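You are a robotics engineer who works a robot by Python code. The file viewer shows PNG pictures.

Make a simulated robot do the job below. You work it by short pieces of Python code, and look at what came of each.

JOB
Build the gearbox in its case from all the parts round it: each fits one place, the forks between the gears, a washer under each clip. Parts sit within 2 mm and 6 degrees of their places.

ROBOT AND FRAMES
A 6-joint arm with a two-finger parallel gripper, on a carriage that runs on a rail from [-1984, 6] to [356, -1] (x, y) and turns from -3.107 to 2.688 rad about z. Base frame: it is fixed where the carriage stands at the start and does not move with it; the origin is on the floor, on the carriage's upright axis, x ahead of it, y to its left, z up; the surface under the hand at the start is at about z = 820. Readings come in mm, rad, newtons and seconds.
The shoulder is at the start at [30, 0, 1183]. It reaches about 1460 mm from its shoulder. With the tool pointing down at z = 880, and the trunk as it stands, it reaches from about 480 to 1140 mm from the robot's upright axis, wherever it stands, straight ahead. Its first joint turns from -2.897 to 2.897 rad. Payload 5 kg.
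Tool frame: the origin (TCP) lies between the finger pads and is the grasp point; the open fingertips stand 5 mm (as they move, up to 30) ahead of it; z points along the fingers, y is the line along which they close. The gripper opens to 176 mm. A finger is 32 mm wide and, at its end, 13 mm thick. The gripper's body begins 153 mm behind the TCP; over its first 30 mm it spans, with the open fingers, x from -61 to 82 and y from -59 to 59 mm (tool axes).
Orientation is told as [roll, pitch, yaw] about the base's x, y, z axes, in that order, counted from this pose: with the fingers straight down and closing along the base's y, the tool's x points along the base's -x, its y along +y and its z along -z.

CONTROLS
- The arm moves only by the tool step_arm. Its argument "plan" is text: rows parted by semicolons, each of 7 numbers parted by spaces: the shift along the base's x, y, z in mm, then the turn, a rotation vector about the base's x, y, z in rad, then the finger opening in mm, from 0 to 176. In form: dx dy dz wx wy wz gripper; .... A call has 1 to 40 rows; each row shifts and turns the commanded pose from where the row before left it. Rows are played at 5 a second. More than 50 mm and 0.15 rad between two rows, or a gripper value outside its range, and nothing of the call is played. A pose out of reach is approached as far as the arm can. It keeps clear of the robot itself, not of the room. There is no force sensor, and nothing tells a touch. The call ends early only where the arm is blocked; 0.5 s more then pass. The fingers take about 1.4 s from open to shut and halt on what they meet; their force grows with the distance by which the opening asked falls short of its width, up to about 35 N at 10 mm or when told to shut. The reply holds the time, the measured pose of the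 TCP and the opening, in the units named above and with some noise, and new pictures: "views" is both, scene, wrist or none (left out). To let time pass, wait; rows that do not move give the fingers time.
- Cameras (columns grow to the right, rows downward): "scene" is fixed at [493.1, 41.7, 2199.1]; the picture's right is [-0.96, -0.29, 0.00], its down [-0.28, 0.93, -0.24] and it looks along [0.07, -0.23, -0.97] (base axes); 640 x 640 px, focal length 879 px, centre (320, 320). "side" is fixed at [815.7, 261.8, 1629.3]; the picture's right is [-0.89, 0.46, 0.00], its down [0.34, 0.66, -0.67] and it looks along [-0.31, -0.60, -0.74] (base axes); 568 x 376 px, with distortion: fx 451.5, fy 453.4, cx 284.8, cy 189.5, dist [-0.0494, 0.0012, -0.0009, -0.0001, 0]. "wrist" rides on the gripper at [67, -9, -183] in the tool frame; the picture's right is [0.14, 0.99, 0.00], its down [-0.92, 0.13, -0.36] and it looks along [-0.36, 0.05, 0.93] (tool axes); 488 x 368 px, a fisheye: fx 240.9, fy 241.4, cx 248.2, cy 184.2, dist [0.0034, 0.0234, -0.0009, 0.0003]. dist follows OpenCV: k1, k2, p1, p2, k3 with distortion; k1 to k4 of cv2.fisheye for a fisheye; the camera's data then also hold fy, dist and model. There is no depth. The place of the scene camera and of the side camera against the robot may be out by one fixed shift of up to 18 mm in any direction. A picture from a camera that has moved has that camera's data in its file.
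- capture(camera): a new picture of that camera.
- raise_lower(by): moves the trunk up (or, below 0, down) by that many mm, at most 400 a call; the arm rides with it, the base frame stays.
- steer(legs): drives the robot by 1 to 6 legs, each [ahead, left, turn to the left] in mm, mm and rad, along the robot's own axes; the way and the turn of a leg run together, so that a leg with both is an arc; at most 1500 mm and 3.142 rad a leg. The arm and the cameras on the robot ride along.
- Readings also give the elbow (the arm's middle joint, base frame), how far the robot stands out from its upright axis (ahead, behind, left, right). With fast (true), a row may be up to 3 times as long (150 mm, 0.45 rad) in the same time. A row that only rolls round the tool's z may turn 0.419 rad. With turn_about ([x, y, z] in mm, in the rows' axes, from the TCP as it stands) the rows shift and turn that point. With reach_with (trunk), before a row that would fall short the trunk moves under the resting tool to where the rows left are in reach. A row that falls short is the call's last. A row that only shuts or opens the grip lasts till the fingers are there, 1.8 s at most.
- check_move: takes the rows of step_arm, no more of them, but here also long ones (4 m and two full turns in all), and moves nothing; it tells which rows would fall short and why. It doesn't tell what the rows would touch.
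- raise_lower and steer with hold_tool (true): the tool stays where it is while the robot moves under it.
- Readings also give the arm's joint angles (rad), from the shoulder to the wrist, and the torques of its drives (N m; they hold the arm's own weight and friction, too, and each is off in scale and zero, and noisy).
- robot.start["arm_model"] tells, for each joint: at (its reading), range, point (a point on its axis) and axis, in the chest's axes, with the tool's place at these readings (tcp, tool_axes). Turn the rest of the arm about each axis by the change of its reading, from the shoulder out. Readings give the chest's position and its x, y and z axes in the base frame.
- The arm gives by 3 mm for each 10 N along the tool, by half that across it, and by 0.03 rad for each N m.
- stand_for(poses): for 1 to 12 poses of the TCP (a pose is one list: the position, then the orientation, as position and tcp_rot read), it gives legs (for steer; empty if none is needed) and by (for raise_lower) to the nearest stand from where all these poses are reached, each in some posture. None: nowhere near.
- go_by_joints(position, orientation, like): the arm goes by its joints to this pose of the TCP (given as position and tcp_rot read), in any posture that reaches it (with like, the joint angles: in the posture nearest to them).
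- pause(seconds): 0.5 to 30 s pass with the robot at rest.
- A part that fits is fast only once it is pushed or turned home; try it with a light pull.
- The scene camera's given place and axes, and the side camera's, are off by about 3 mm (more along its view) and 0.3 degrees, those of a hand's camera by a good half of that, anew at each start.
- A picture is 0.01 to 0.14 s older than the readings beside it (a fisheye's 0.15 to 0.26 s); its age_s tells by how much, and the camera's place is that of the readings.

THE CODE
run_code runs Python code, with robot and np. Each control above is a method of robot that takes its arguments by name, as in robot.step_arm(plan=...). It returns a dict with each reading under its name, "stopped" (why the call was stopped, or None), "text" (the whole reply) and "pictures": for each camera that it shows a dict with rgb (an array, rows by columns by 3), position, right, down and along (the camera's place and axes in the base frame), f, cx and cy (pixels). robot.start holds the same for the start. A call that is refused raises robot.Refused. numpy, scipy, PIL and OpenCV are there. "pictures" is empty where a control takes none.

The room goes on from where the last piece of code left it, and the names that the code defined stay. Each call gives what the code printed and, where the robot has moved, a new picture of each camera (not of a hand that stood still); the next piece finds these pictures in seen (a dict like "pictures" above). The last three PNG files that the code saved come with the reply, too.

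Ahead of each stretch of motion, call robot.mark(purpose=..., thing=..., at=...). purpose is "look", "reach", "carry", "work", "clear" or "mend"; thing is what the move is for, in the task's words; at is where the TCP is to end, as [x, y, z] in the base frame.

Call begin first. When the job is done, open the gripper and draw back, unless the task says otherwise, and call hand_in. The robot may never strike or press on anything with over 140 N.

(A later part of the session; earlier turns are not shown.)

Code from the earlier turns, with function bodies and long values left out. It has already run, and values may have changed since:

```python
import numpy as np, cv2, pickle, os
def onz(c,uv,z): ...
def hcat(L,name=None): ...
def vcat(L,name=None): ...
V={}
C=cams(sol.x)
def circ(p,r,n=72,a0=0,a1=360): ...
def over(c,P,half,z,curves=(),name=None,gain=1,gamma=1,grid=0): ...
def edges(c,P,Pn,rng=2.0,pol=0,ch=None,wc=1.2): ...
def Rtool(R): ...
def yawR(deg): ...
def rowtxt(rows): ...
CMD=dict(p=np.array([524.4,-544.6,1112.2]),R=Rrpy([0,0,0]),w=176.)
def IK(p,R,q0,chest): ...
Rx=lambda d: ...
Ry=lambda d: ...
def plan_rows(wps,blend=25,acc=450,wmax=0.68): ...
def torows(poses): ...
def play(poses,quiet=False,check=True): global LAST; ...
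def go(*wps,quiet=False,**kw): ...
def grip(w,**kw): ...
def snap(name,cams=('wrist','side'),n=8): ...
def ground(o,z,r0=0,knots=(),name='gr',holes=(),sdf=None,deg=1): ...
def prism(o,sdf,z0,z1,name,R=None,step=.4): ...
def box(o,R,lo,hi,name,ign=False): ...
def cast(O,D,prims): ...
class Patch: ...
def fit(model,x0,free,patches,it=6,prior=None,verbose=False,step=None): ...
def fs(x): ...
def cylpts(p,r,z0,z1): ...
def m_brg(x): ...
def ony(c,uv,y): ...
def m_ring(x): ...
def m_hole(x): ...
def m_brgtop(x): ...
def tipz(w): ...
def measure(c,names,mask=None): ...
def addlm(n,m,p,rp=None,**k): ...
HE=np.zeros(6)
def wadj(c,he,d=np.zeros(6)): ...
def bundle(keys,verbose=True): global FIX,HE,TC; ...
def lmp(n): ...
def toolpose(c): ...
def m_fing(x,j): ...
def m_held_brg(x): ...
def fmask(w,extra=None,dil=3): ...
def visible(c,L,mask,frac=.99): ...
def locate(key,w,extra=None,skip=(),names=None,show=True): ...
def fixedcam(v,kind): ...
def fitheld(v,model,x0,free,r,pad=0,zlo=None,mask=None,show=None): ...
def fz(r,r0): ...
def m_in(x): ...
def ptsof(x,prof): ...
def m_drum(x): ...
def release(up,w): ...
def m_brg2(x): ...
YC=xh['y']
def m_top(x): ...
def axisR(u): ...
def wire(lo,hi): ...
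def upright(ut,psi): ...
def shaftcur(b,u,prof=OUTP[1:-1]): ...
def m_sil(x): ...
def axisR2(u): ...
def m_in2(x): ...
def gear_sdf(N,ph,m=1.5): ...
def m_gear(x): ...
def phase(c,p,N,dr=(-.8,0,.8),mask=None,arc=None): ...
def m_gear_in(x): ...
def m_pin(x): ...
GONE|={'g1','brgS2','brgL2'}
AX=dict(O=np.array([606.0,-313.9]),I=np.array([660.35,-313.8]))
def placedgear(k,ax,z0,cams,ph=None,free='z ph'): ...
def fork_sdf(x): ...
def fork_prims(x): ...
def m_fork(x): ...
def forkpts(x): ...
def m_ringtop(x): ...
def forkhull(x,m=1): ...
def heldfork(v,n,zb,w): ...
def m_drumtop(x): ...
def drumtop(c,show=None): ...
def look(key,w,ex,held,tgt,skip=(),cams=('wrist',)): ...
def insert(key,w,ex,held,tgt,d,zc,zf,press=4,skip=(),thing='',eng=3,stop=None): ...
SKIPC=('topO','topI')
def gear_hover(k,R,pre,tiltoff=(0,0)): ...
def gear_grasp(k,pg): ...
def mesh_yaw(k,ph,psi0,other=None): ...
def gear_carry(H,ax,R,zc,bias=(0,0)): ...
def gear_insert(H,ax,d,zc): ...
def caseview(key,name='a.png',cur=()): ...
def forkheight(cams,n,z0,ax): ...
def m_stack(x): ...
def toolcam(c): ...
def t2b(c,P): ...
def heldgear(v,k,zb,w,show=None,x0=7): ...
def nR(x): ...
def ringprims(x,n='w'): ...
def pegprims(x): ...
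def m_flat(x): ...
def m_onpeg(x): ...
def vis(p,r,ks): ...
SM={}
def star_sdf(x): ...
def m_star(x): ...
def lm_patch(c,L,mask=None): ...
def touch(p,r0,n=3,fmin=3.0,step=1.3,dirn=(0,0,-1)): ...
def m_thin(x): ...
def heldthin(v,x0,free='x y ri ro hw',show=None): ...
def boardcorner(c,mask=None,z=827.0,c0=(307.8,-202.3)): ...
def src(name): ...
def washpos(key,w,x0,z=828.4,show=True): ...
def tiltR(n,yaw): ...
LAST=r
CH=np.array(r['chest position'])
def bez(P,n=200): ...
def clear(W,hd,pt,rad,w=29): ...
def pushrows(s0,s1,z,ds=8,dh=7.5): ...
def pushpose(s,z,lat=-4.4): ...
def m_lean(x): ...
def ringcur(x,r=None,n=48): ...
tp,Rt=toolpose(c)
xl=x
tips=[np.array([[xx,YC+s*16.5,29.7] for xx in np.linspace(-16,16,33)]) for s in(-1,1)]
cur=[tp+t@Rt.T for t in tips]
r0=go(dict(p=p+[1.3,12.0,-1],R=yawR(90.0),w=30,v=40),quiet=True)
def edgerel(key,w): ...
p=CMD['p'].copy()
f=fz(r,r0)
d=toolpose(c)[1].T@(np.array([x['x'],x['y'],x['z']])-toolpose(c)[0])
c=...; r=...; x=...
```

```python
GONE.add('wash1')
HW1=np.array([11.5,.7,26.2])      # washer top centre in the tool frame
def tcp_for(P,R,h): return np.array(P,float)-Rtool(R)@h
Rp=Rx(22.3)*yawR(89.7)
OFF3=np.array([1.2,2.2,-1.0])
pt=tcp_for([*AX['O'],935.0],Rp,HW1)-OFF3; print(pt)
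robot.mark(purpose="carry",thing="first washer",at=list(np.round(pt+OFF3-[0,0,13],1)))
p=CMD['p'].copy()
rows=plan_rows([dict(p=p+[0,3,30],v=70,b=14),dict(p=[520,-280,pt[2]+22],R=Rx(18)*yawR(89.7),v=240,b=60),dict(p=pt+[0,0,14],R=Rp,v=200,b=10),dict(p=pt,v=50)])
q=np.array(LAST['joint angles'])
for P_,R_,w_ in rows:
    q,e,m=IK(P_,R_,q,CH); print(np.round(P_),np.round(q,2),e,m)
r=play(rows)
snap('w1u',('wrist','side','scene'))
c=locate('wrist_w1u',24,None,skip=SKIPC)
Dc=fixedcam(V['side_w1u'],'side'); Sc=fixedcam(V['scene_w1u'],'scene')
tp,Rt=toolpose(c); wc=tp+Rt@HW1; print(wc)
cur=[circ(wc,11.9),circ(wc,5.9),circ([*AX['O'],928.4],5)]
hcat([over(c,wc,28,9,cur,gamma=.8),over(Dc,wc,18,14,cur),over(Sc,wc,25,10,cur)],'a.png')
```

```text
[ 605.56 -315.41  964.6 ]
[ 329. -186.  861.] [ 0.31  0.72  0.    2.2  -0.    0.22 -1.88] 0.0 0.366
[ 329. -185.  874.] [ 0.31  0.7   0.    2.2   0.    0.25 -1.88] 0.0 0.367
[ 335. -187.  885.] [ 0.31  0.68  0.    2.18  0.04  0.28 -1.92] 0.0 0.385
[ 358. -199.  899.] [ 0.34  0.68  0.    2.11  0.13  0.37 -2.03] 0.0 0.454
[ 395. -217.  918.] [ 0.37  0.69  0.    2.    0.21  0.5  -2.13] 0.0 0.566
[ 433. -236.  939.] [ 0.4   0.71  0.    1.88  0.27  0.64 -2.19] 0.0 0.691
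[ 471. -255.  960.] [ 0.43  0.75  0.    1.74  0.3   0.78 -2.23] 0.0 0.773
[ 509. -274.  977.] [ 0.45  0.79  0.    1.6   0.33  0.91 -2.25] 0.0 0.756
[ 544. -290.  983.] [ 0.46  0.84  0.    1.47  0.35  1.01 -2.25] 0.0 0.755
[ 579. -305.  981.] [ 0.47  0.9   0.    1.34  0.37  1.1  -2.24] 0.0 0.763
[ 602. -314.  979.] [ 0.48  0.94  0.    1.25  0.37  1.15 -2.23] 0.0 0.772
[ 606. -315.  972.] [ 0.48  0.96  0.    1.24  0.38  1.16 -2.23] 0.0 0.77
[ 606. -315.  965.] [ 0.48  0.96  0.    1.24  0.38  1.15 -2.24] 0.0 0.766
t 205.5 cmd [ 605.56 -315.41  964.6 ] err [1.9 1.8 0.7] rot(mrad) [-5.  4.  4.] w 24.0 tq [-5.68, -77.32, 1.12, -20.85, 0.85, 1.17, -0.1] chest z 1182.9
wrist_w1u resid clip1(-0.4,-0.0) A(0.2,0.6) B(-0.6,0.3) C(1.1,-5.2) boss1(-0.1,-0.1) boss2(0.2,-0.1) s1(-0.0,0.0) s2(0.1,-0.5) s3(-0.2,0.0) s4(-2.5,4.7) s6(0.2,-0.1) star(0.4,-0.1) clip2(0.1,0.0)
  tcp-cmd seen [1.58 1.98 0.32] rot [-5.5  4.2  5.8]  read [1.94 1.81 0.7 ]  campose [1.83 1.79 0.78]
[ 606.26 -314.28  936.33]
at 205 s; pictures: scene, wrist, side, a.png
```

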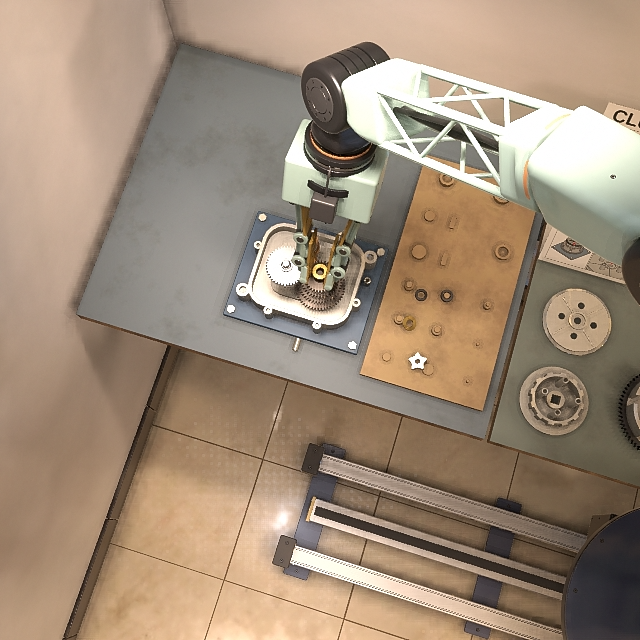

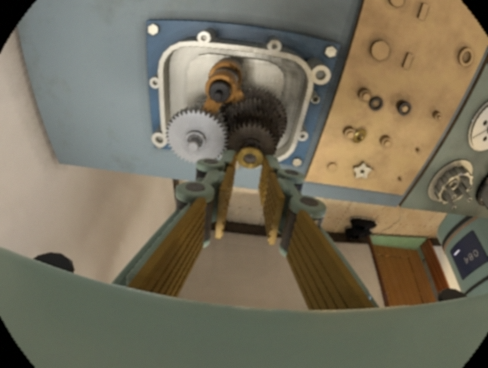

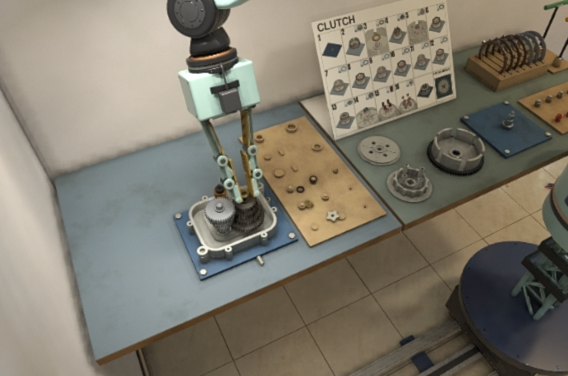

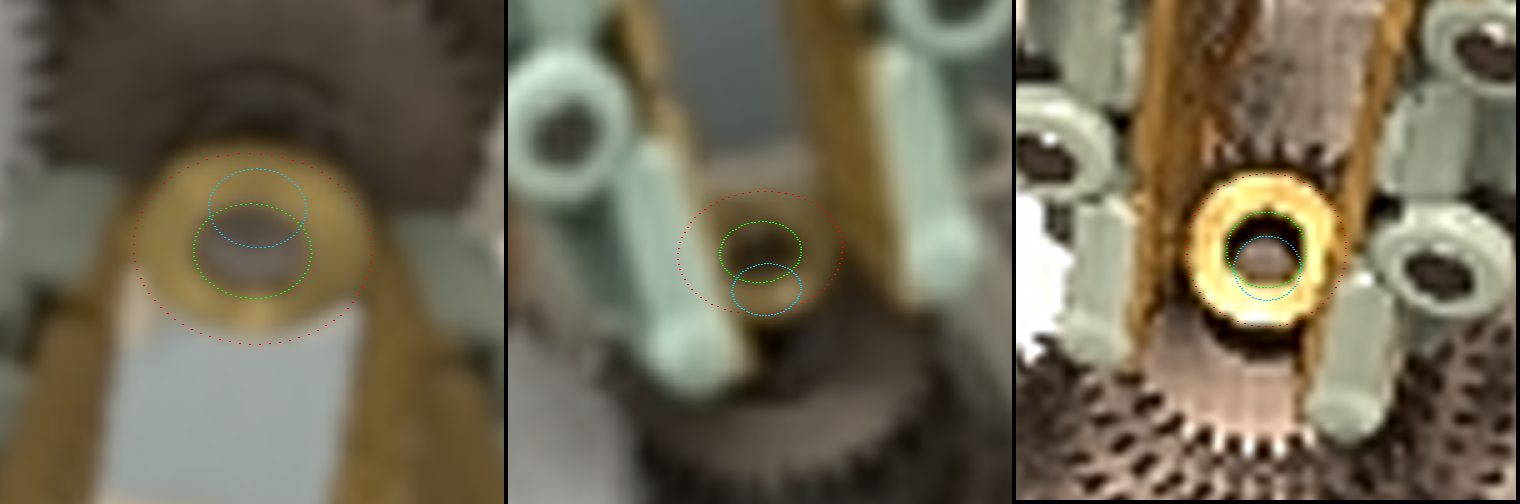

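```python
def fingers(c,hw):
    tp,Rt=toolpose(c); L=[]
    for s in(-1,1):
        ys=sorted([YC+s*hw,YC+s*(hw+13)]); L+=box(tp,Rt,[-16,ys[0],-40],[16,ys[1],29.7],'f%d'%s)
    return L
def washfit(c,cams,x0,hw=12,free='x y z tx ty',show='a.png'):
    F=fingers(c,hw)
    def mod(x): return ringprims(x)+F+ground([x['x'],x['y']],x['z']-8,0,[(6,2),(x['ro'],3)],deg=2)
    x=dict(x0)
    for k in range(2):
        Ps=[Patch(k_,ringcur(x,x['ro']),pad=2 if k_ is c else 1) for k_ in cams]; x=fit(mod,x,free,Ps,it=6)
    print(fs(x))
    if show: vcat([P.show(int(280/P.wd)) for P in Ps],show)
    return x
c=locate('wrist_w1u',24,None,skip=SKIPC+('C','s4'))
x0=dict(x=wc[0],y=wc[1]-.5,z=wc[2],h=1.5,ri=5.9,ro=11.9,tx=0,ty=0)
xa=washfit(c,[c],x0,free='x y tx ty ri ro',show=None)
xb=washfit(c,[Sc],x0,free='x y ri ro',show=None)
xw=washfit(c,[c,Sc,Dc],x0)
tp,Rt=toolpose(c); print('in tool',Rt.T@(np.array([xw['x'],xw['y'],xw['z']])-tp))
```

```text
wrist_w1u resid clip1(-0.4,-0.0) A(0.2,0.5) B(-0.7,0.2) boss1(-0.1,-0.1) boss2(0.2,-0.1) s1(0.0,0.0) s2(0.1,-0.5) s3(-0.2,0.1) s6(0.2,-0.2) star(0.4,-0.1) clip2(0.1,0.0)
  tcp-cmd seen [1.56 1.93 0.4 ] rot [-5.4  3.9  5.6]  read [1.94 1.81 0.7 ]  campose [1.83 1.79 0.78]
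x=606.39(0.09) y=-314.69(0.08) tx=-0.81(0.20) ty=-0.20(0.19) ri=5.78(0.12) ro=12.00(0.15) rms[5.2]
x=606.35(0.14) y=-314.63(0.17) ri=6.25(0.16) ro=11.72(0.17) rms[27.6]
x=606.38(0.08) y=-314.39(0.09) z=935.95(0.14) tx=-0.67(0.13) ty=-0.16(0.18) rms[5.2, 28.5, 10.1]
in tool [11.73  0.57 26.6 ]
at 205 s; pictures: a.png
```

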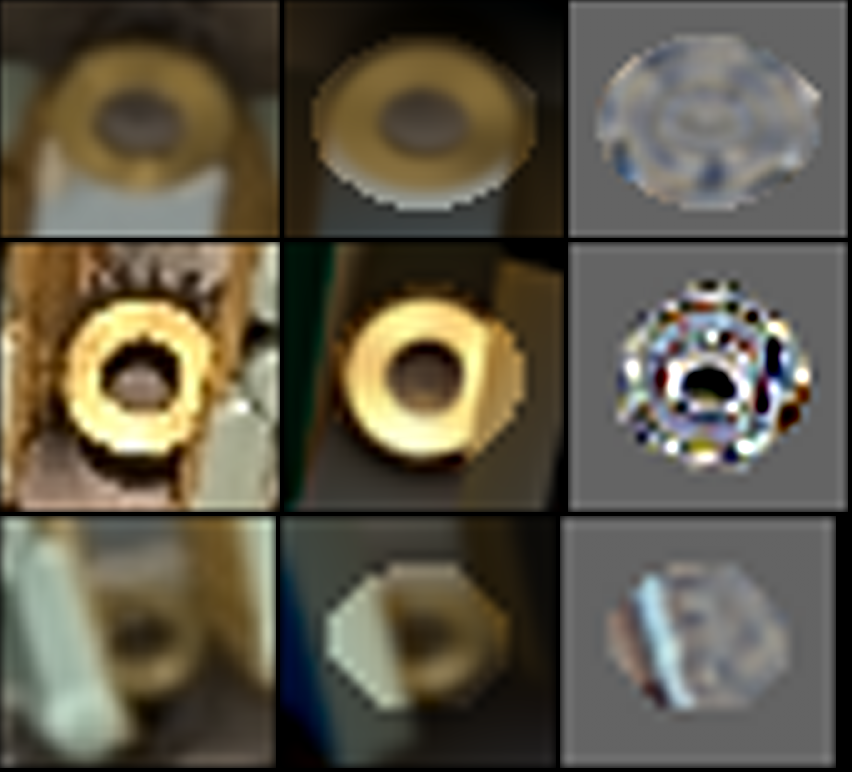

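```python
HW1=np.array([11.73,.57,26.6])
def heldmove(h,d,Rn=None):
    """commanded TCP so that the tool point h shifts by d while the hand turns to Rn"""
    Rn=CMD['R'] if Rn is None else Rn
    return CMD['p']+Rtool(CMD['R'])@h+np.array(d,float)-Rtool(Rn)@h
Rn=Rx(3)*CMD['R']
r0=go(dict(p=heldmove(HW1,[-.4,.5,-4.6],Rn),R=Rn,v=25),quiet=True)
snap('w1v',('wrist','scene'))
c=locate('wrist_w1v',24,None,skip=SKIPC+('C','s4')); Sc=fixedcam(V['scene_w1v'],'scene')
tp,Rt=toolpose(c); wc=tp+Rt@HW1; print(wc)
xw=washfit(c,[c,Sc],dict(xw,x=wc[0],y=wc[1],z=wc[2],tx=0),show=None)
cur=[circ(wc,11.9),circ(wc,5.9),circ([*AX['O'],928.4],5)]
hcat([over(c,wc,20,13,cur,gamma=.8),over(Sc,wc,16,16,cur),over(Sc,wc,16,16)],'a.png')
```

```text
wrist_w1v resid clip1(-0.2,0.0) A(-1.0,1.0) B(-0.0,0.5) boss1(0.5,-0.5) boss2(-0.1,-0.5) s1(-0.3,-0.1) s2(0.3,-0.6) s3(0.2,-0.1) s6(-0.2,-0.2) star(-0.2,0.3) clip2(0.2,-0.1)
  tcp-cmd seen [1.33 2.59 0.53] rot [-3.5  3.5  8.4]  read [ 2.54  2.63 -0.  ]  campose [ 1.48  2.56 -0.67]
[ 605.75 -313.18  931.47]
x=605.78(0.07) y=-312.57(0.09) z=931.05(0.12) tx=-0.21(0.11) ty=0.13(0.15) rms[4.6, 30.7]
at 207 s; pictures: scene, wrist, side, a.png
```

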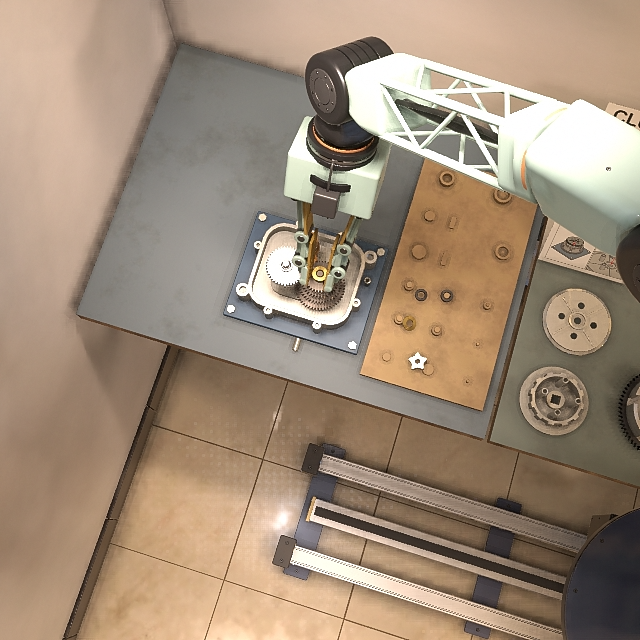

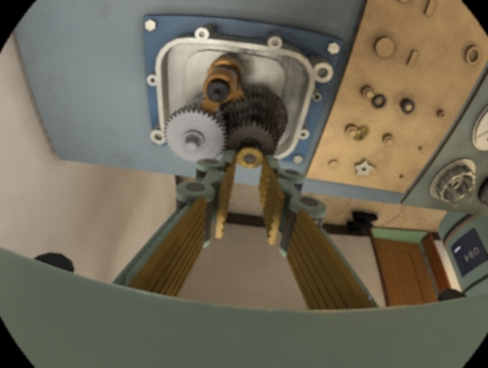

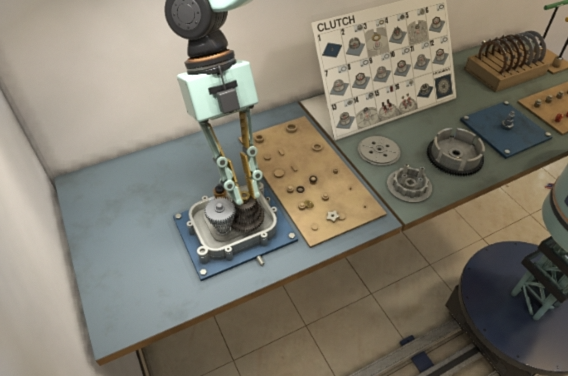

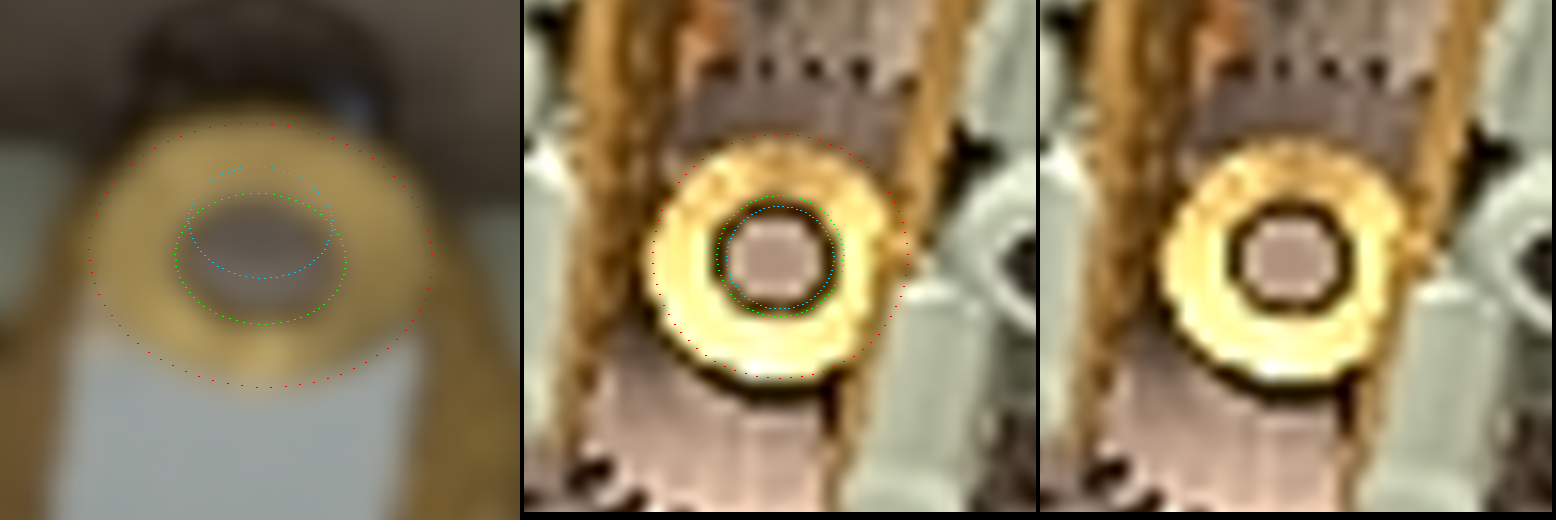

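```python
p=CMD['p'].copy()
r=go(dict(p=p+[.25,-1.0,-.4],v=12,b=.3),dict(p=p+[.25,-1.0,-4.5],v=14),quiet=True); f=fz(r,r0); print('force',f,r['position'])
snap('w1w',('wrist','scene'))
c=locate('wrist_w1w',24,None,skip=SKIPC+('C','s4')); Sc=fixedcam(V['scene_w1w'],'scene')
tp,Rt=toolpose(c); wc=tp+Rt@HW1; print(wc)
cur=[circ(wc,11.9),circ(wc,5.9),circ([*AX['O'],928.4],5)]
hcat([over(c,wc,20,13,cur,gamma=.8),over(Sc,wc,16,16,cur),over(Sc,wc,16,16)],'a.png')
```

```text
force 1.0609103759029934 [608.1, -315.6, 955.4]
wrist_w1w resid clip1(-0.4,0.1) A(-0.6,0.5) B(-0.4,0.4) boss1(0.1,-0.4) boss2(2.3,3.2) s1(-0.2,-0.3) s2(-0.0,-0.3) s3(0.1,-0.3) s5(3.1,3.2) s6(-0.2,-0.2) star(0.5,-0.5) clip2(0.3,-0.0)
  tcp-cmd seen [ 2.1   2.74 -0.12] rot [-1.7  5.6  7.1]  read [ 2.69  1.83 -0.1 ]  campose [ 0.75  2.65 -1.2 ]
[ 606.71 -313.98  926.33]
at 207 s; pictures: scene, wrist, side, a.png
```

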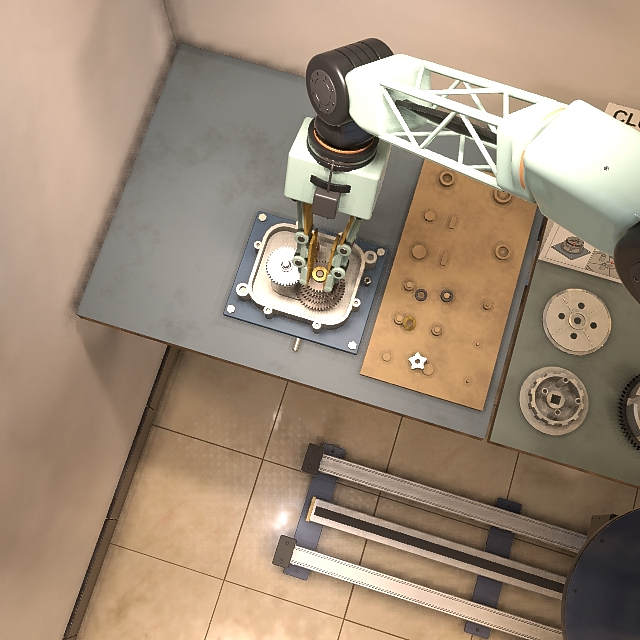

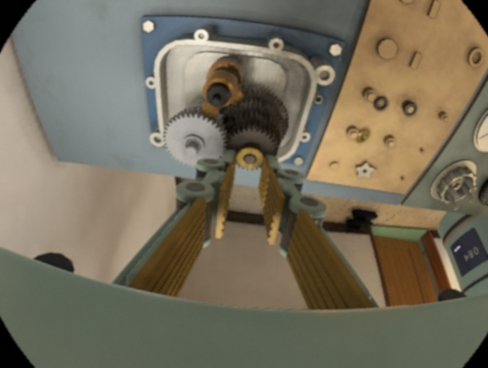

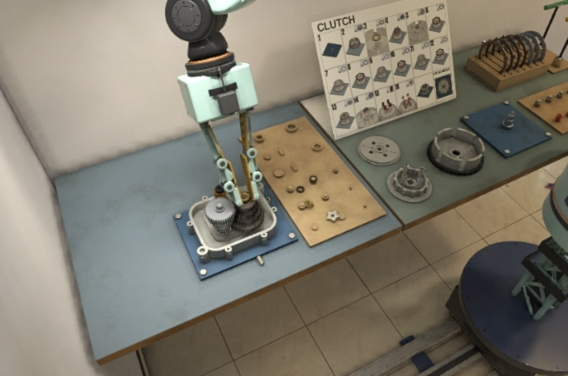

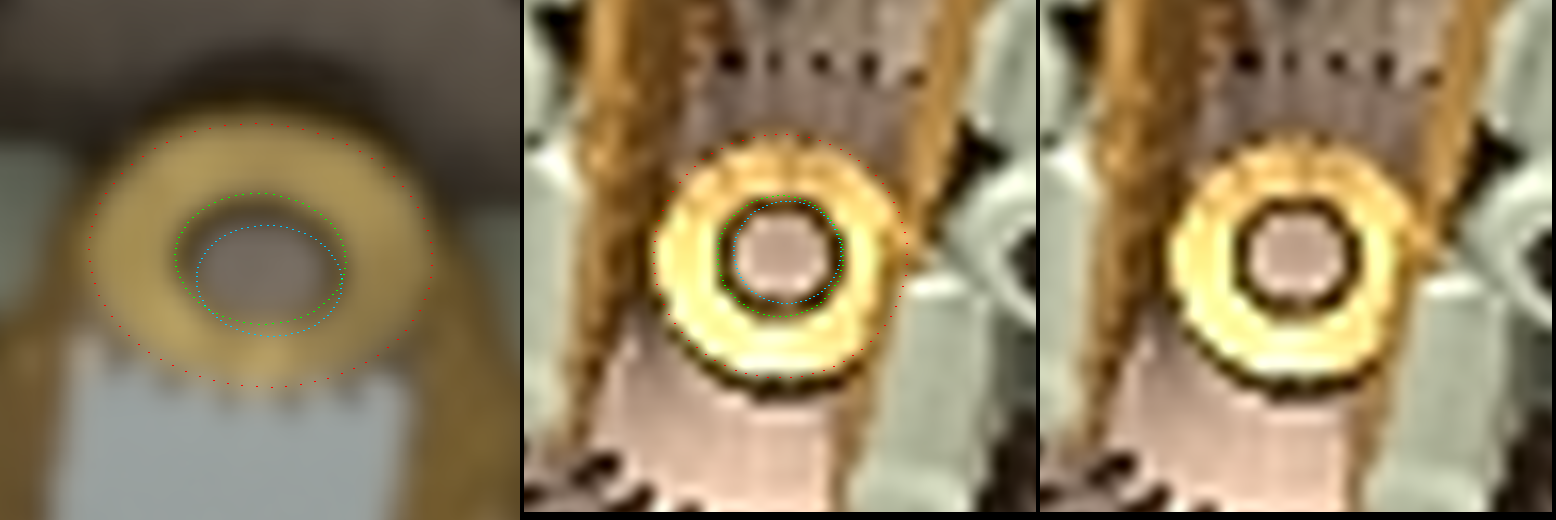

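```python
p=CMD['p'].copy()
r=go(dict(p=p+[-.3,0,-5.0],v=16),quiet=True); print('force',fz(r,r0),r['position'])
robot.mark(purpose="clear",thing="first washer",at=list(np.round(CMD['p']+[0,0,25],1)))
release(0,31)
u2=np.array([0.97,-0.24,0]); W2=np.array([455.07,-303.67,832.37])
pg=W2-10*u2; pg[2]=876; pg-=[1.5,2.0,0]
p=CMD['p'].copy()
rows=plan_rows([dict(p=p+[0,0,26],v=90,b=12),dict(p=[520,-308,965],R=Rx(10)*yawR(30),w=34,v=240,b=50),dict(p=pg+[0,0,25],R=yawR(-14),v=220,b=15),dict(p=pg,v=80)])
play(rows[:3],quiet=True) if False else None
robot.mark(purpose="reach",thing="second washer",at=list(np.round(pg+[1.5,2,-17.5],1)))
for P_,R_,w_ in rows: print(np.round(P_),np.round(R_.as_euler('xyz',degrees=True)),w_)
r0=play(rows)
snap('w2a',('wrist','side','scene'))
c=locate('wrist_w2a',34,None,skip=SKIPC)
Dc=fixedcam(V['side_w2a'],'side'); Sc=fixedcam(V['scene_w2a'],'scene')
x2=dict(SM['wash2'],ri=5.9,ro=11.9)
hcat([over(c,W2,36,9,[ringcur(x2)]),over(Dc,[606,-314,920],16,12,[circ([606,-313.9,920.5],11.9)],gamma=.8),over(Sc,[606,-314,920],20,10,[circ([606,-313.9,920.5],11.9)])],'a.png')
```

```text
force -2.1031054269179896 [607.1, -316.3, 950.0]
[ 605. -317.  959.] [  0. -25.  90.] 31.0
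[ 604. -317.  974.] [  0. -25.  89.] 34
[ 598. -317.  976.] [  2. -24.  84.] 34
[ 587. -315.  974.] [  4. -22.  76.] 34
[ 575. -314.  972.] [  6. -19.  67.] 34
[ 563. -313.  971.] [  7. -16.  59.] 34
[ 552. -312.  969.] [  8. -13.  51.] 34
[ 540. -310.  968.] [  9. -10.  43.] 34
[ 528. -309.  966.] [ 9. -7. 35.] 34
[ 516. -308.  960.] [ 8. -5. 27.] 34
[ 503. -307.  951.] [ 7. -3. 20.] 34
[ 490. -306.  940.] [ 6. -2. 12.] 34
[ 477. -305.  929.] [ 4. -1.  5.] 34
[ 464. -305.  918.] [ 3. -1. -3.] 34
[ 451. -304.  907.] [  1.  -0. -10.] 34
[ 445. -303.  899.] [  0.  -0. -13.] 34
[ 444. -303.  885.] [ -0.   0. -14.] 34
[ 444. -303.  876.] [ -0.   0. -14.] 34
t 213.0 cmd [ 443.87 -303.27  876.  ] err [ 1.2  1.5 -0.4] rot(mrad) [8. 3. 8.] w 33.5 tq [-4.36, -66.75, -0.4, -13.95, -0.08, 0.22, 0.02] chest z 1182.9
wrist_w2a resid sock1(-0.0,-0.2) sock2(-0.3,0.2) s3(0.0,0.0) star(-0.1,-0.0) clip2(0.1,0.0)
  tcp-cmd seen [ 0.92  2.76 -1.71] rot [8.  4.  7.7]  read [ 1.23  1.47 -0.4 ]  campose [ 0.93  1.88 -1.81]
at 213 s; pictures: scene, wrist, side, a.png
```

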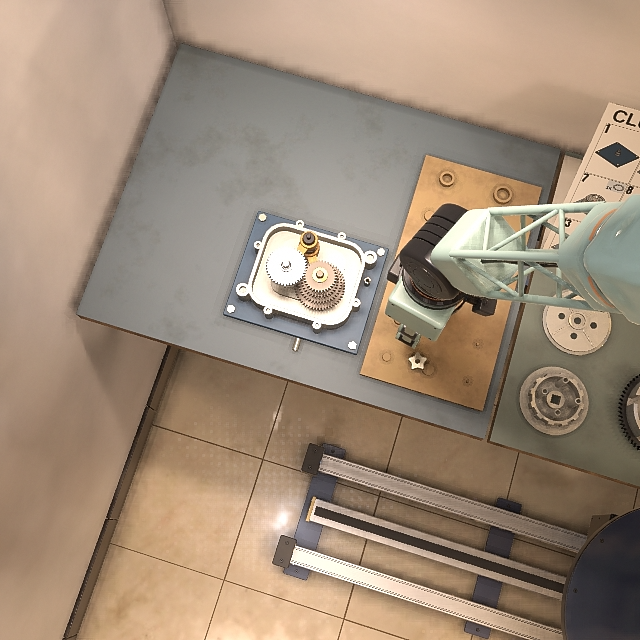

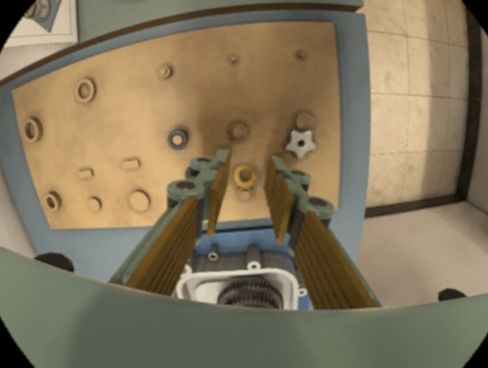

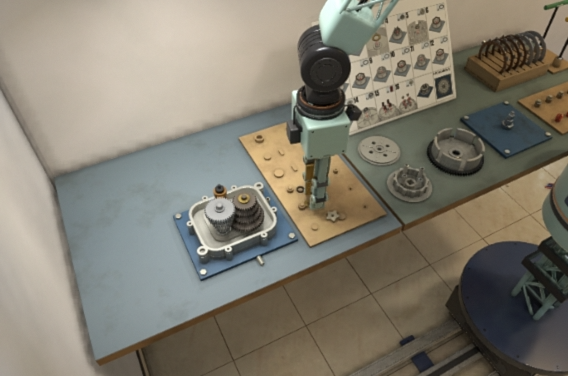

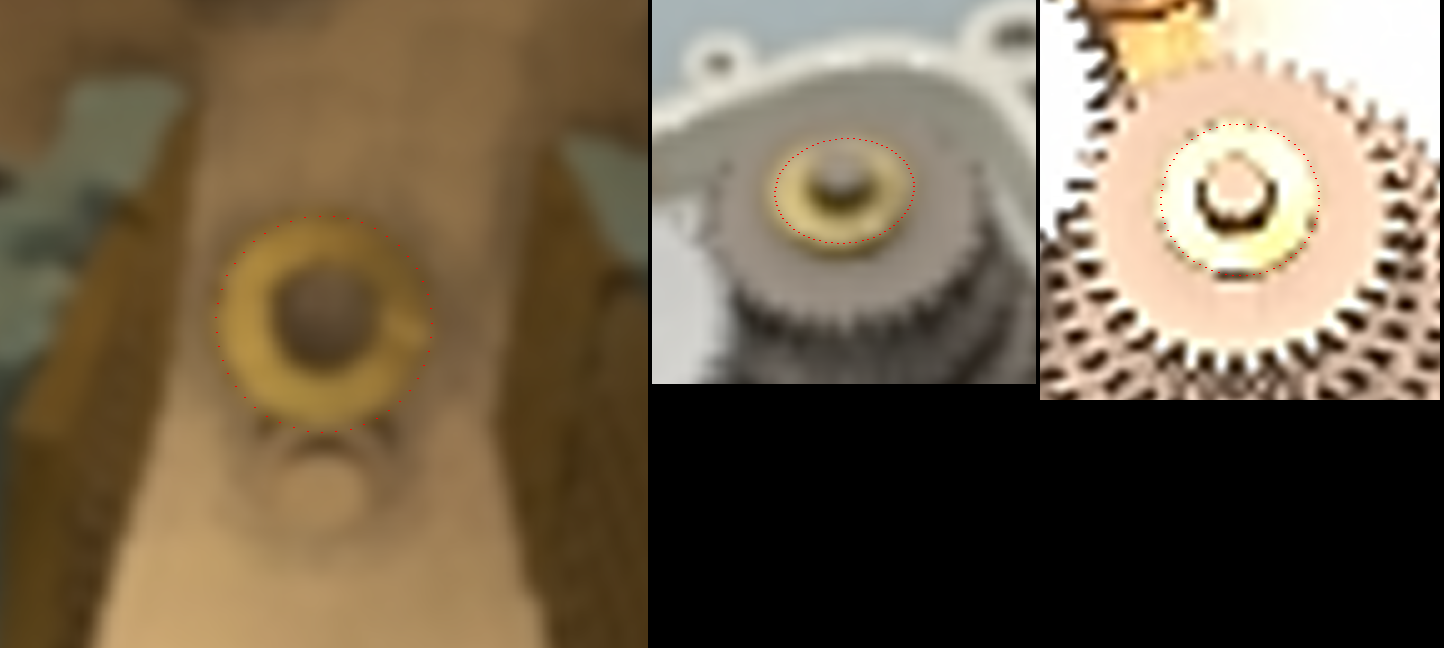

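```python
m=fmask(34,dil=2); x=dict(SM['wash2'],ri=5.8,ro=11.9)
for k in range(2):
    P=Patch(c,np.r_[ringcur(x,12.5),cylpts([x['px'],x['py']],8.5,827,836)],pad=2,mask=m); x=fit(m_onpeg,x,'x y ri ro px py',[P],it=6)
print(fs(x)); P.show(9).save('a.png'); xw2=x
tp,Rt=toolpose(c); print('in tool',Rt.T@(np.array([x['x'],x['y'],x['z']])-tp),tp)
# joint fit with the earlier views of it
print([k for k in C if k.startswith('wrist_w1')])
ks=['wrist_w1o','wrist_w1p','wrist_w1n']
Ps=[Patch(c,np.r_[ringcur(x,12.5)],pad=2,mask=m)]+[Patch(C[k],ringcur(x,12.5),pad=2) for k in('wrist_w1o','wrist_w1p')]+[Patch(fixedcam(V['scene_n0'],'scene'),ringcur(x,12.5),pad=1),Patch(fixedcam(V['side_n0'],'side'),ringcur(x,12.5),pad=1)]
for P in Ps:
    y=fit(m_onpeg,x,'x y tx ty',[P],it=6); print(fs(y))
y=fit(m_onpeg,x,'x y z tx ty',Ps,it=6); print(fs(y)); vcat([P.show(int(200/P.wd)) for P in Ps],'b.png')
```

```text
x=454.71(0.07) y=-303.60(0.06) ri=6.26(0.07) ro=11.26(0.08) px=472.39(0.08) py=-305.32(0.08) rms[5.0]
in tool [-10.62  -0.96  41.85] [ 444.79 -300.51  874.29]
['wrist_w1a', 'wrist_w1b', 'wrist_w1c', 'wrist_w1d', 'wrist_w1e', 'wrist_w1f', 'wrist_w1h', 'wrist_w1i', 'wrist_w1j', 'wrist_w1k', 'wrist_w1l', 'wrist_w1m', 'wrist_w1n', 'wrist_w1o', 'wrist_w1p', 'wrist_w1q', 'wrist_w1u', 'wrist_w1v', 'wrist_w1w']
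x=454.77(0.07) y=-303.59(0.06) tx=-0.49(0.16) ty=-3.71(0.12) rms[5.0]
x=454.85(0.10) y=-304.02(0.06) tx=-1.08(0.25) ty=-4.01(0.14) rms[12.0]
x=454.83(0.10) y=-303.82(0.08) tx=-0.69(0.26) ty=-4.70(0.23) rms[13.1]
x=454.79(0.18) y=-303.48(0.21) tx=-1.23(0.44) ty=-3.22(0.40) rms[14.6]
x=455.27(0.44) y=-303.04(0.36) tx=-1.67(0.51) ty=-2.92(0.56) rms[7.3]
x=454.74(0.06) y=-303.80(0.03) z=832.38(0.09) tx=-0.71(0.11) ty=-3.86(0.10) rms[5.1, 12.0, 13.3, 14.8, 8.6]
at 213 s; pictures: a.png, b.png
```

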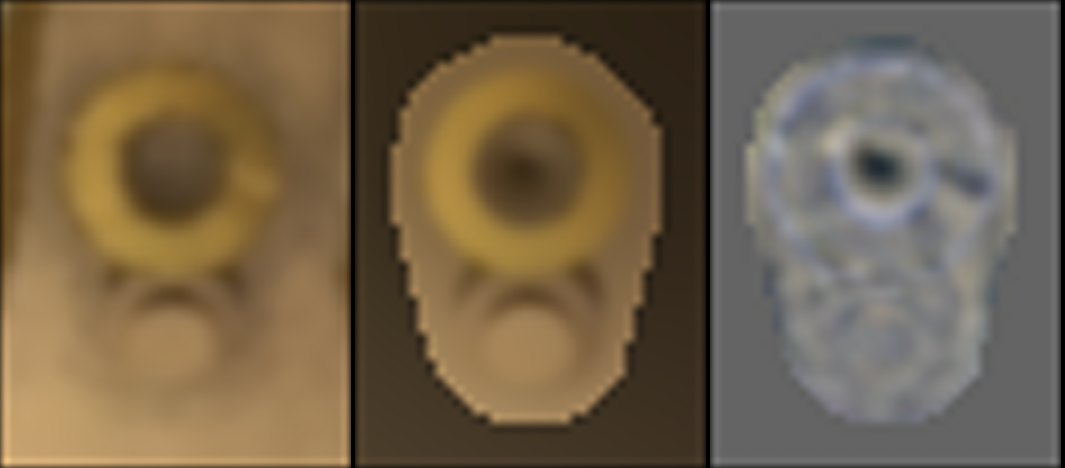

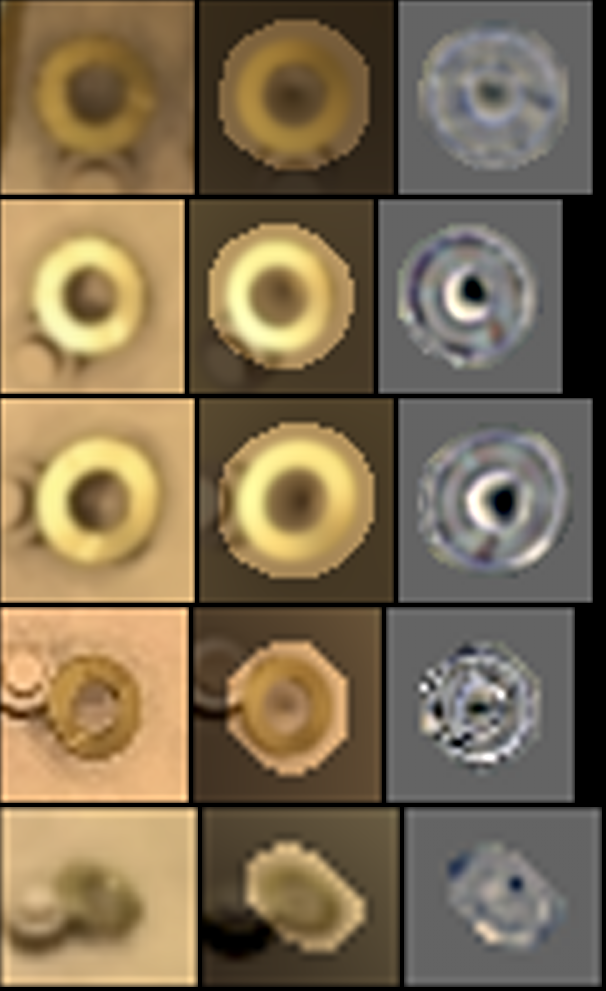

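```python
W2=np.array([454.75,-303.65,832.4]); off=tp-CMD['p']
Rn=yawR(-9.5); pt=tcp_for(W2,yawR(-9.05),np.array([-10.5,.6,26.1]))-off
print(pt,pt-CMD['p'])
r=go(dict(p=pt+[0,0,7],R=Rn,w=31,v=45,b=3),dict(p=pt,v=22),quiet=True); f=fz(r,r0); print('f',f,r['position'])
snap('w2b',('wrist',)); c=locate('wrist_w2b',31,None,skip=SKIPC)
tp,Rt=toolpose(c); x=dict(xw2,ri=5.8,ro=11.9)
P=Patch(c,ringcur(x,12.5),pad=2,mask=fmask(31,dil=2)); x=fit(m_onpeg,x,'x y',[P],it=6); print(fs(x))
d=Rt.T@(np.array([x['x'],x['y'],x['z']])-tp); print('in tool',d)
if f<3.5 and -12.3<d[0]<-8 and abs(d[1]-.6)<1.8 and 24.5<d[2]<27:
    r=grip(20.5); snap('w2c',('wrist',)); c=locate('wrist_w2c',24,None,skip=SKIPC)
over(c,W2,30,12,[ringcur(x)],'a.png',gain=1.4)
```

```text
[ 443.37 -305.35  860.21] [ -0.5   -2.08 -15.79]
f 2.911302160952942 [445.7, -302.4, 860.1]
wrist_w2b resid sock2(-0.3,0.2) s3(-0.5,-0.2) clip2(0.0,-0.0)
  tcp-cmd seen [ 1.01  2.9  -1.08] rot [4.3 6.  1.7]  read [ 2.33  2.95 -0.11]  campose [ 0.57  1.81 -1.47]
x=454.70(0.07) y=-303.61(0.06) rms[5.9]
in tool [-10.55   0.45  26.69]
t 214.9 cmd [ 443.37 -305.35  860.21] err [ 2.4  2.5 -0.6] rot(mrad) [3. 4. 2.] w 23.5 tq [-4.49, -69.62, 0.91, -11.32, -0.02, -0.04, 0.0] chest z 1182.9
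wrist_w2c resid sock2(-0.3,0.3) s3(-0.1,-0.2) clip2(0.0,-0.0)
  tcp-cmd seen [ 0.93  2.89 -1.84] rot [4.6 6.5 1.9]  read [ 2.43  2.55 -0.61]  campose [ 0.67  1.54 -1.97]
at 215 s; pictures: scene, wrist, side, a.png
```

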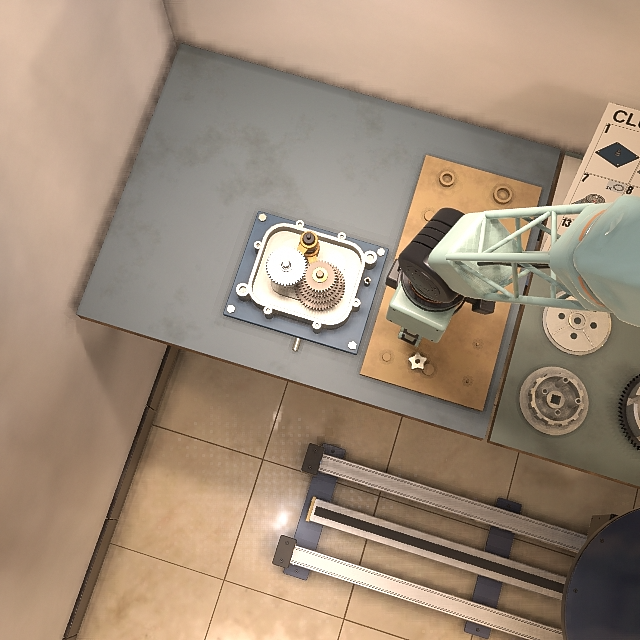

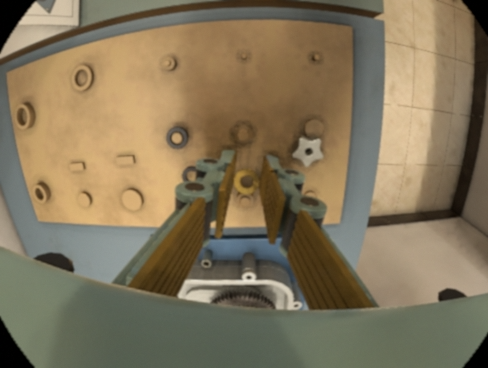

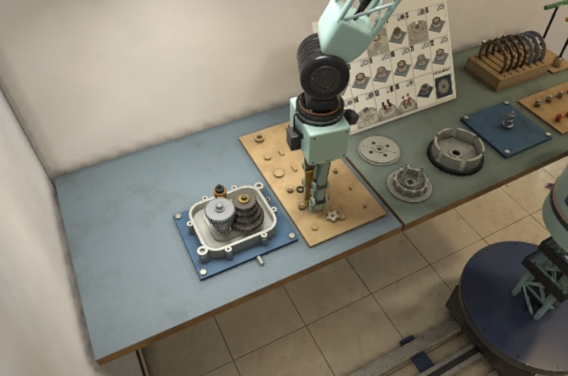

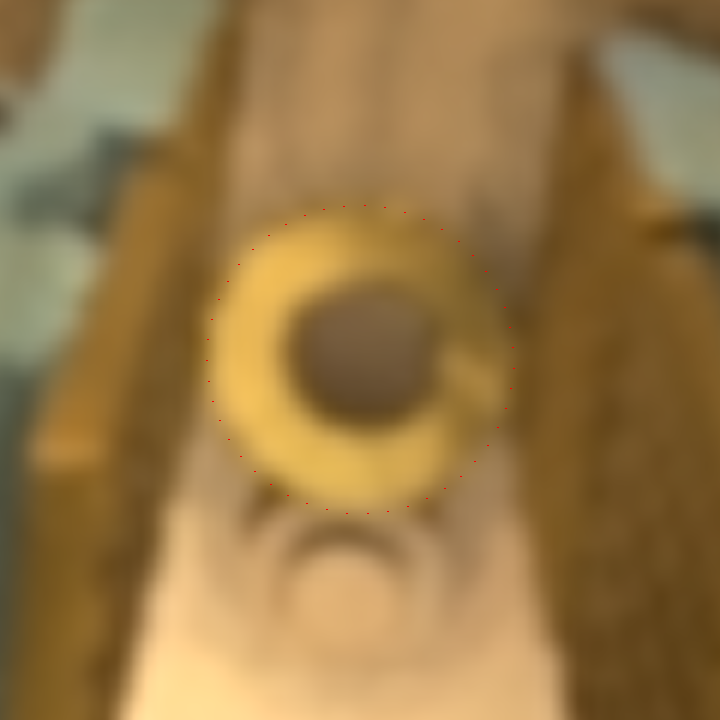

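```python
HW2=np.array([-10.55,.5,26.3])
q0=np.array(LAST['joint angles'])
for yw in(-9.5,-30,-50):
    Rp=yawR(yw)*Ry(22.2); pt=tcp_for([*AX['I'],933.5],Rp,HW2); print(yw,pt,IK(pt,Rp,[.35,1.1,0,.9,0,1.4,-.3],CH))
Rp=yawR(-30)*Ry(22.2); OFF3=np.array([1.3,2.3,0.]); pt=tcp_for([*AX['I'],933.5],Rp,HW2)-OFF3
print(Rtool(Rp)@ (Rtool(CMD['R']).T@nR(dict(tx=-.71,ty=-3.86))[:,2]))
p=CMD['p'].copy()
rows=plan_rows([dict(p=p+[-3,0,30],v=80,b=14),dict(p=[540,-311,pt[2]+22],R=yawR(-20)*Ry(11),v=240,b=50),dict(p=pt+[0,0,16],R=Rp,v=220,b=10),dict(p=pt,v=50)])
q=q0
for P_,R_,w_ in rows:
    q,e,m=IK(P_,R_,q,CH); print(np.round(P_),np.round(q,2),e,m)
print(robot.check_move(plan=rowtxt(torows(rows)))['text'])
```

```text
-9.5 [ 660.43 -314.32  961.84] (array([ 0.31,  1.22,  0.  ,  0.64, -0.06,  1.66, -0.14]), 0.0, 0.346)
-30 [ 660.25 -314.32  961.84] (array([0.35, 1.22, 0.  , 0.65, 0.06, 1.66, 0.16]), 0.0, 0.35)
-50 [ 660.08 -314.25  961.84] (array([0.39, 1.18, 0.  , 0.75, 0.18, 1.57, 0.45]), 0.0, 0.441)
[-0.    0.01  1.  ]
[ 443. -305.  868.] [ 0.41  0.81  0.    1.85  0.    0.48 -0.25] 0.0 0.714
[ 442. -305.  882.] [ 0.41  0.79  0.    1.85 -0.    0.5  -0.25] 0.0 0.714
[ 447. -306.  896.] [ 0.41  0.78  0.    1.83 -0.    0.54 -0.23] 0.0 0.738
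[ 468. -307.  917.] [ 0.4   0.79  0.    1.74 -0.01  0.67 -0.17] 0.0 0.827
[ 499. -309.  946.] [ 0.39  0.81  0.    1.6  -0.01  0.84 -0.1 ] 0.0 0.967
[ 534. -311.  971.] [ 0.38  0.86  0.    1.43 -0.    1.03 -0.04] 0.0 0.979
[ 570. -312.  981.] [0.37 0.93 0.   1.25 0.01 1.2  0.02] 0.0 0.804
[ 610. -314.  980.] [0.36 1.03 0.   1.03 0.03 1.39 0.08] 0.0 0.617
[ 642. -316.  979.] [0.36 1.14 0.   0.8  0.05 1.56 0.13] 0.0 0.442
[ 657. -317.  976.] [0.36 1.2  0.   0.66 0.06 1.66 0.16] 0.0 0.347
[ 659. -317.  968.] [0.36 1.21 0.   0.65 0.06 1.66 0.16] 0.0 0.343
[ 659. -317.  962.] [0.36 1.22 0.   0.65 0.06 1.66 0.16] 0.0 0.352
every row is in reach
at 215 s; pictures: scene, wrist, side
```

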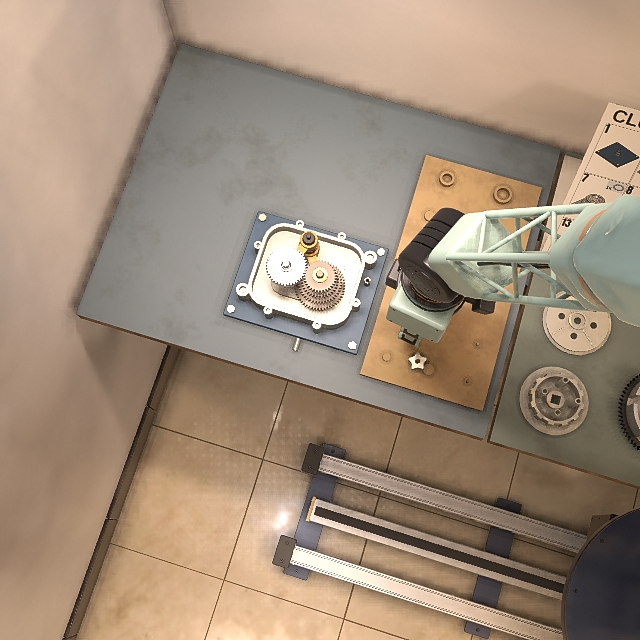

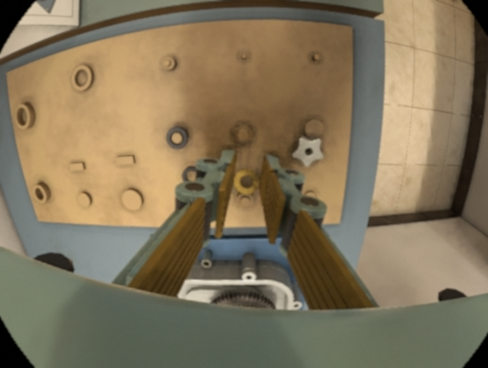

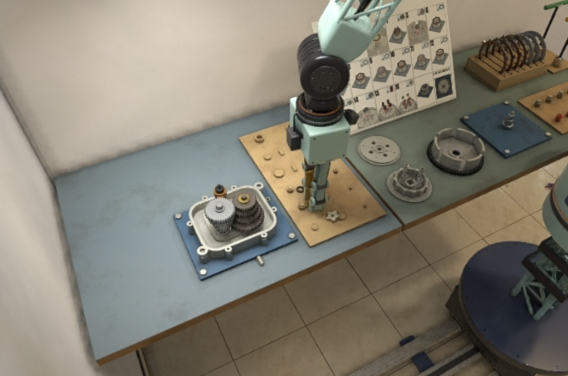

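```python
robot.mark(purpose="carry",thing="second washer",at=list(np.round(pt+OFF3-[0,0,12],1)))
r0=play(rows)
snap('w2d',('wrist','side','scene'))
c=locate('wrist_w2d',24,None,skip=SKIPC)
Dc=fixedcam(V['side_w2d'],'side'); Sc=fixedcam(V['scene_w2d'],'scene')
tp,Rt=toolpose(c); wc=tp+Rt@HW2; print(wc)
xw=washfit(c,[c],dict(xw,x=wc[0],y=wc[1],z=wc[2],tx=0,ty=0),hw=11.8,free='x y',show='b.png')
cur=[circ(wc,11.9),circ(wc,5.9),circ([*AX['I'],928.4],5)]
hcat([over(c,wc,20,12,cur,gamma=.8),over(c,wc,20,12,gamma=.8),over(Dc,wc,14,10,cur),over(Sc,wc,18,8,cur)],'a.png')
```

```text
t 217.7 cmd [ 658.95 -316.62  961.84] err [ 1.8  1.2 -0.8] rot(mrad) [10.  2.  3.] w 23.5 tq [-2.96, -88.54, 0.31, -21.79, 0.37, 1.59, -0.1] chest z 1182.9
wrist_w2d resid clip1(0.1,-0.1) sock1(1.8,2.3) sock2(-4.5,-3.7) B(-4.4,4.2) D(0.4,-0.5) boss1(-4.0,-0.9) s2(-0.5,-0.3) s3(-0.6,0.0) s4(-1.2,0.9) s6(-1.1,0.2) star(1.1,-0.5) clip2(1.7,0.4)
  tcp-cmd seen [ 1.56  2.54 -0.72] rot [12.1  5.   2.9]  read [ 1.75  1.22 -0.84]  campose [ 2.55  0.42 -2.37]
[ 660.46 -313.22  932.79]
x=660.63(0.07) y=-313.53(0.06) rms[19.3]
at 218 s; pictures: scene, wrist, side, b.png, a.png
```

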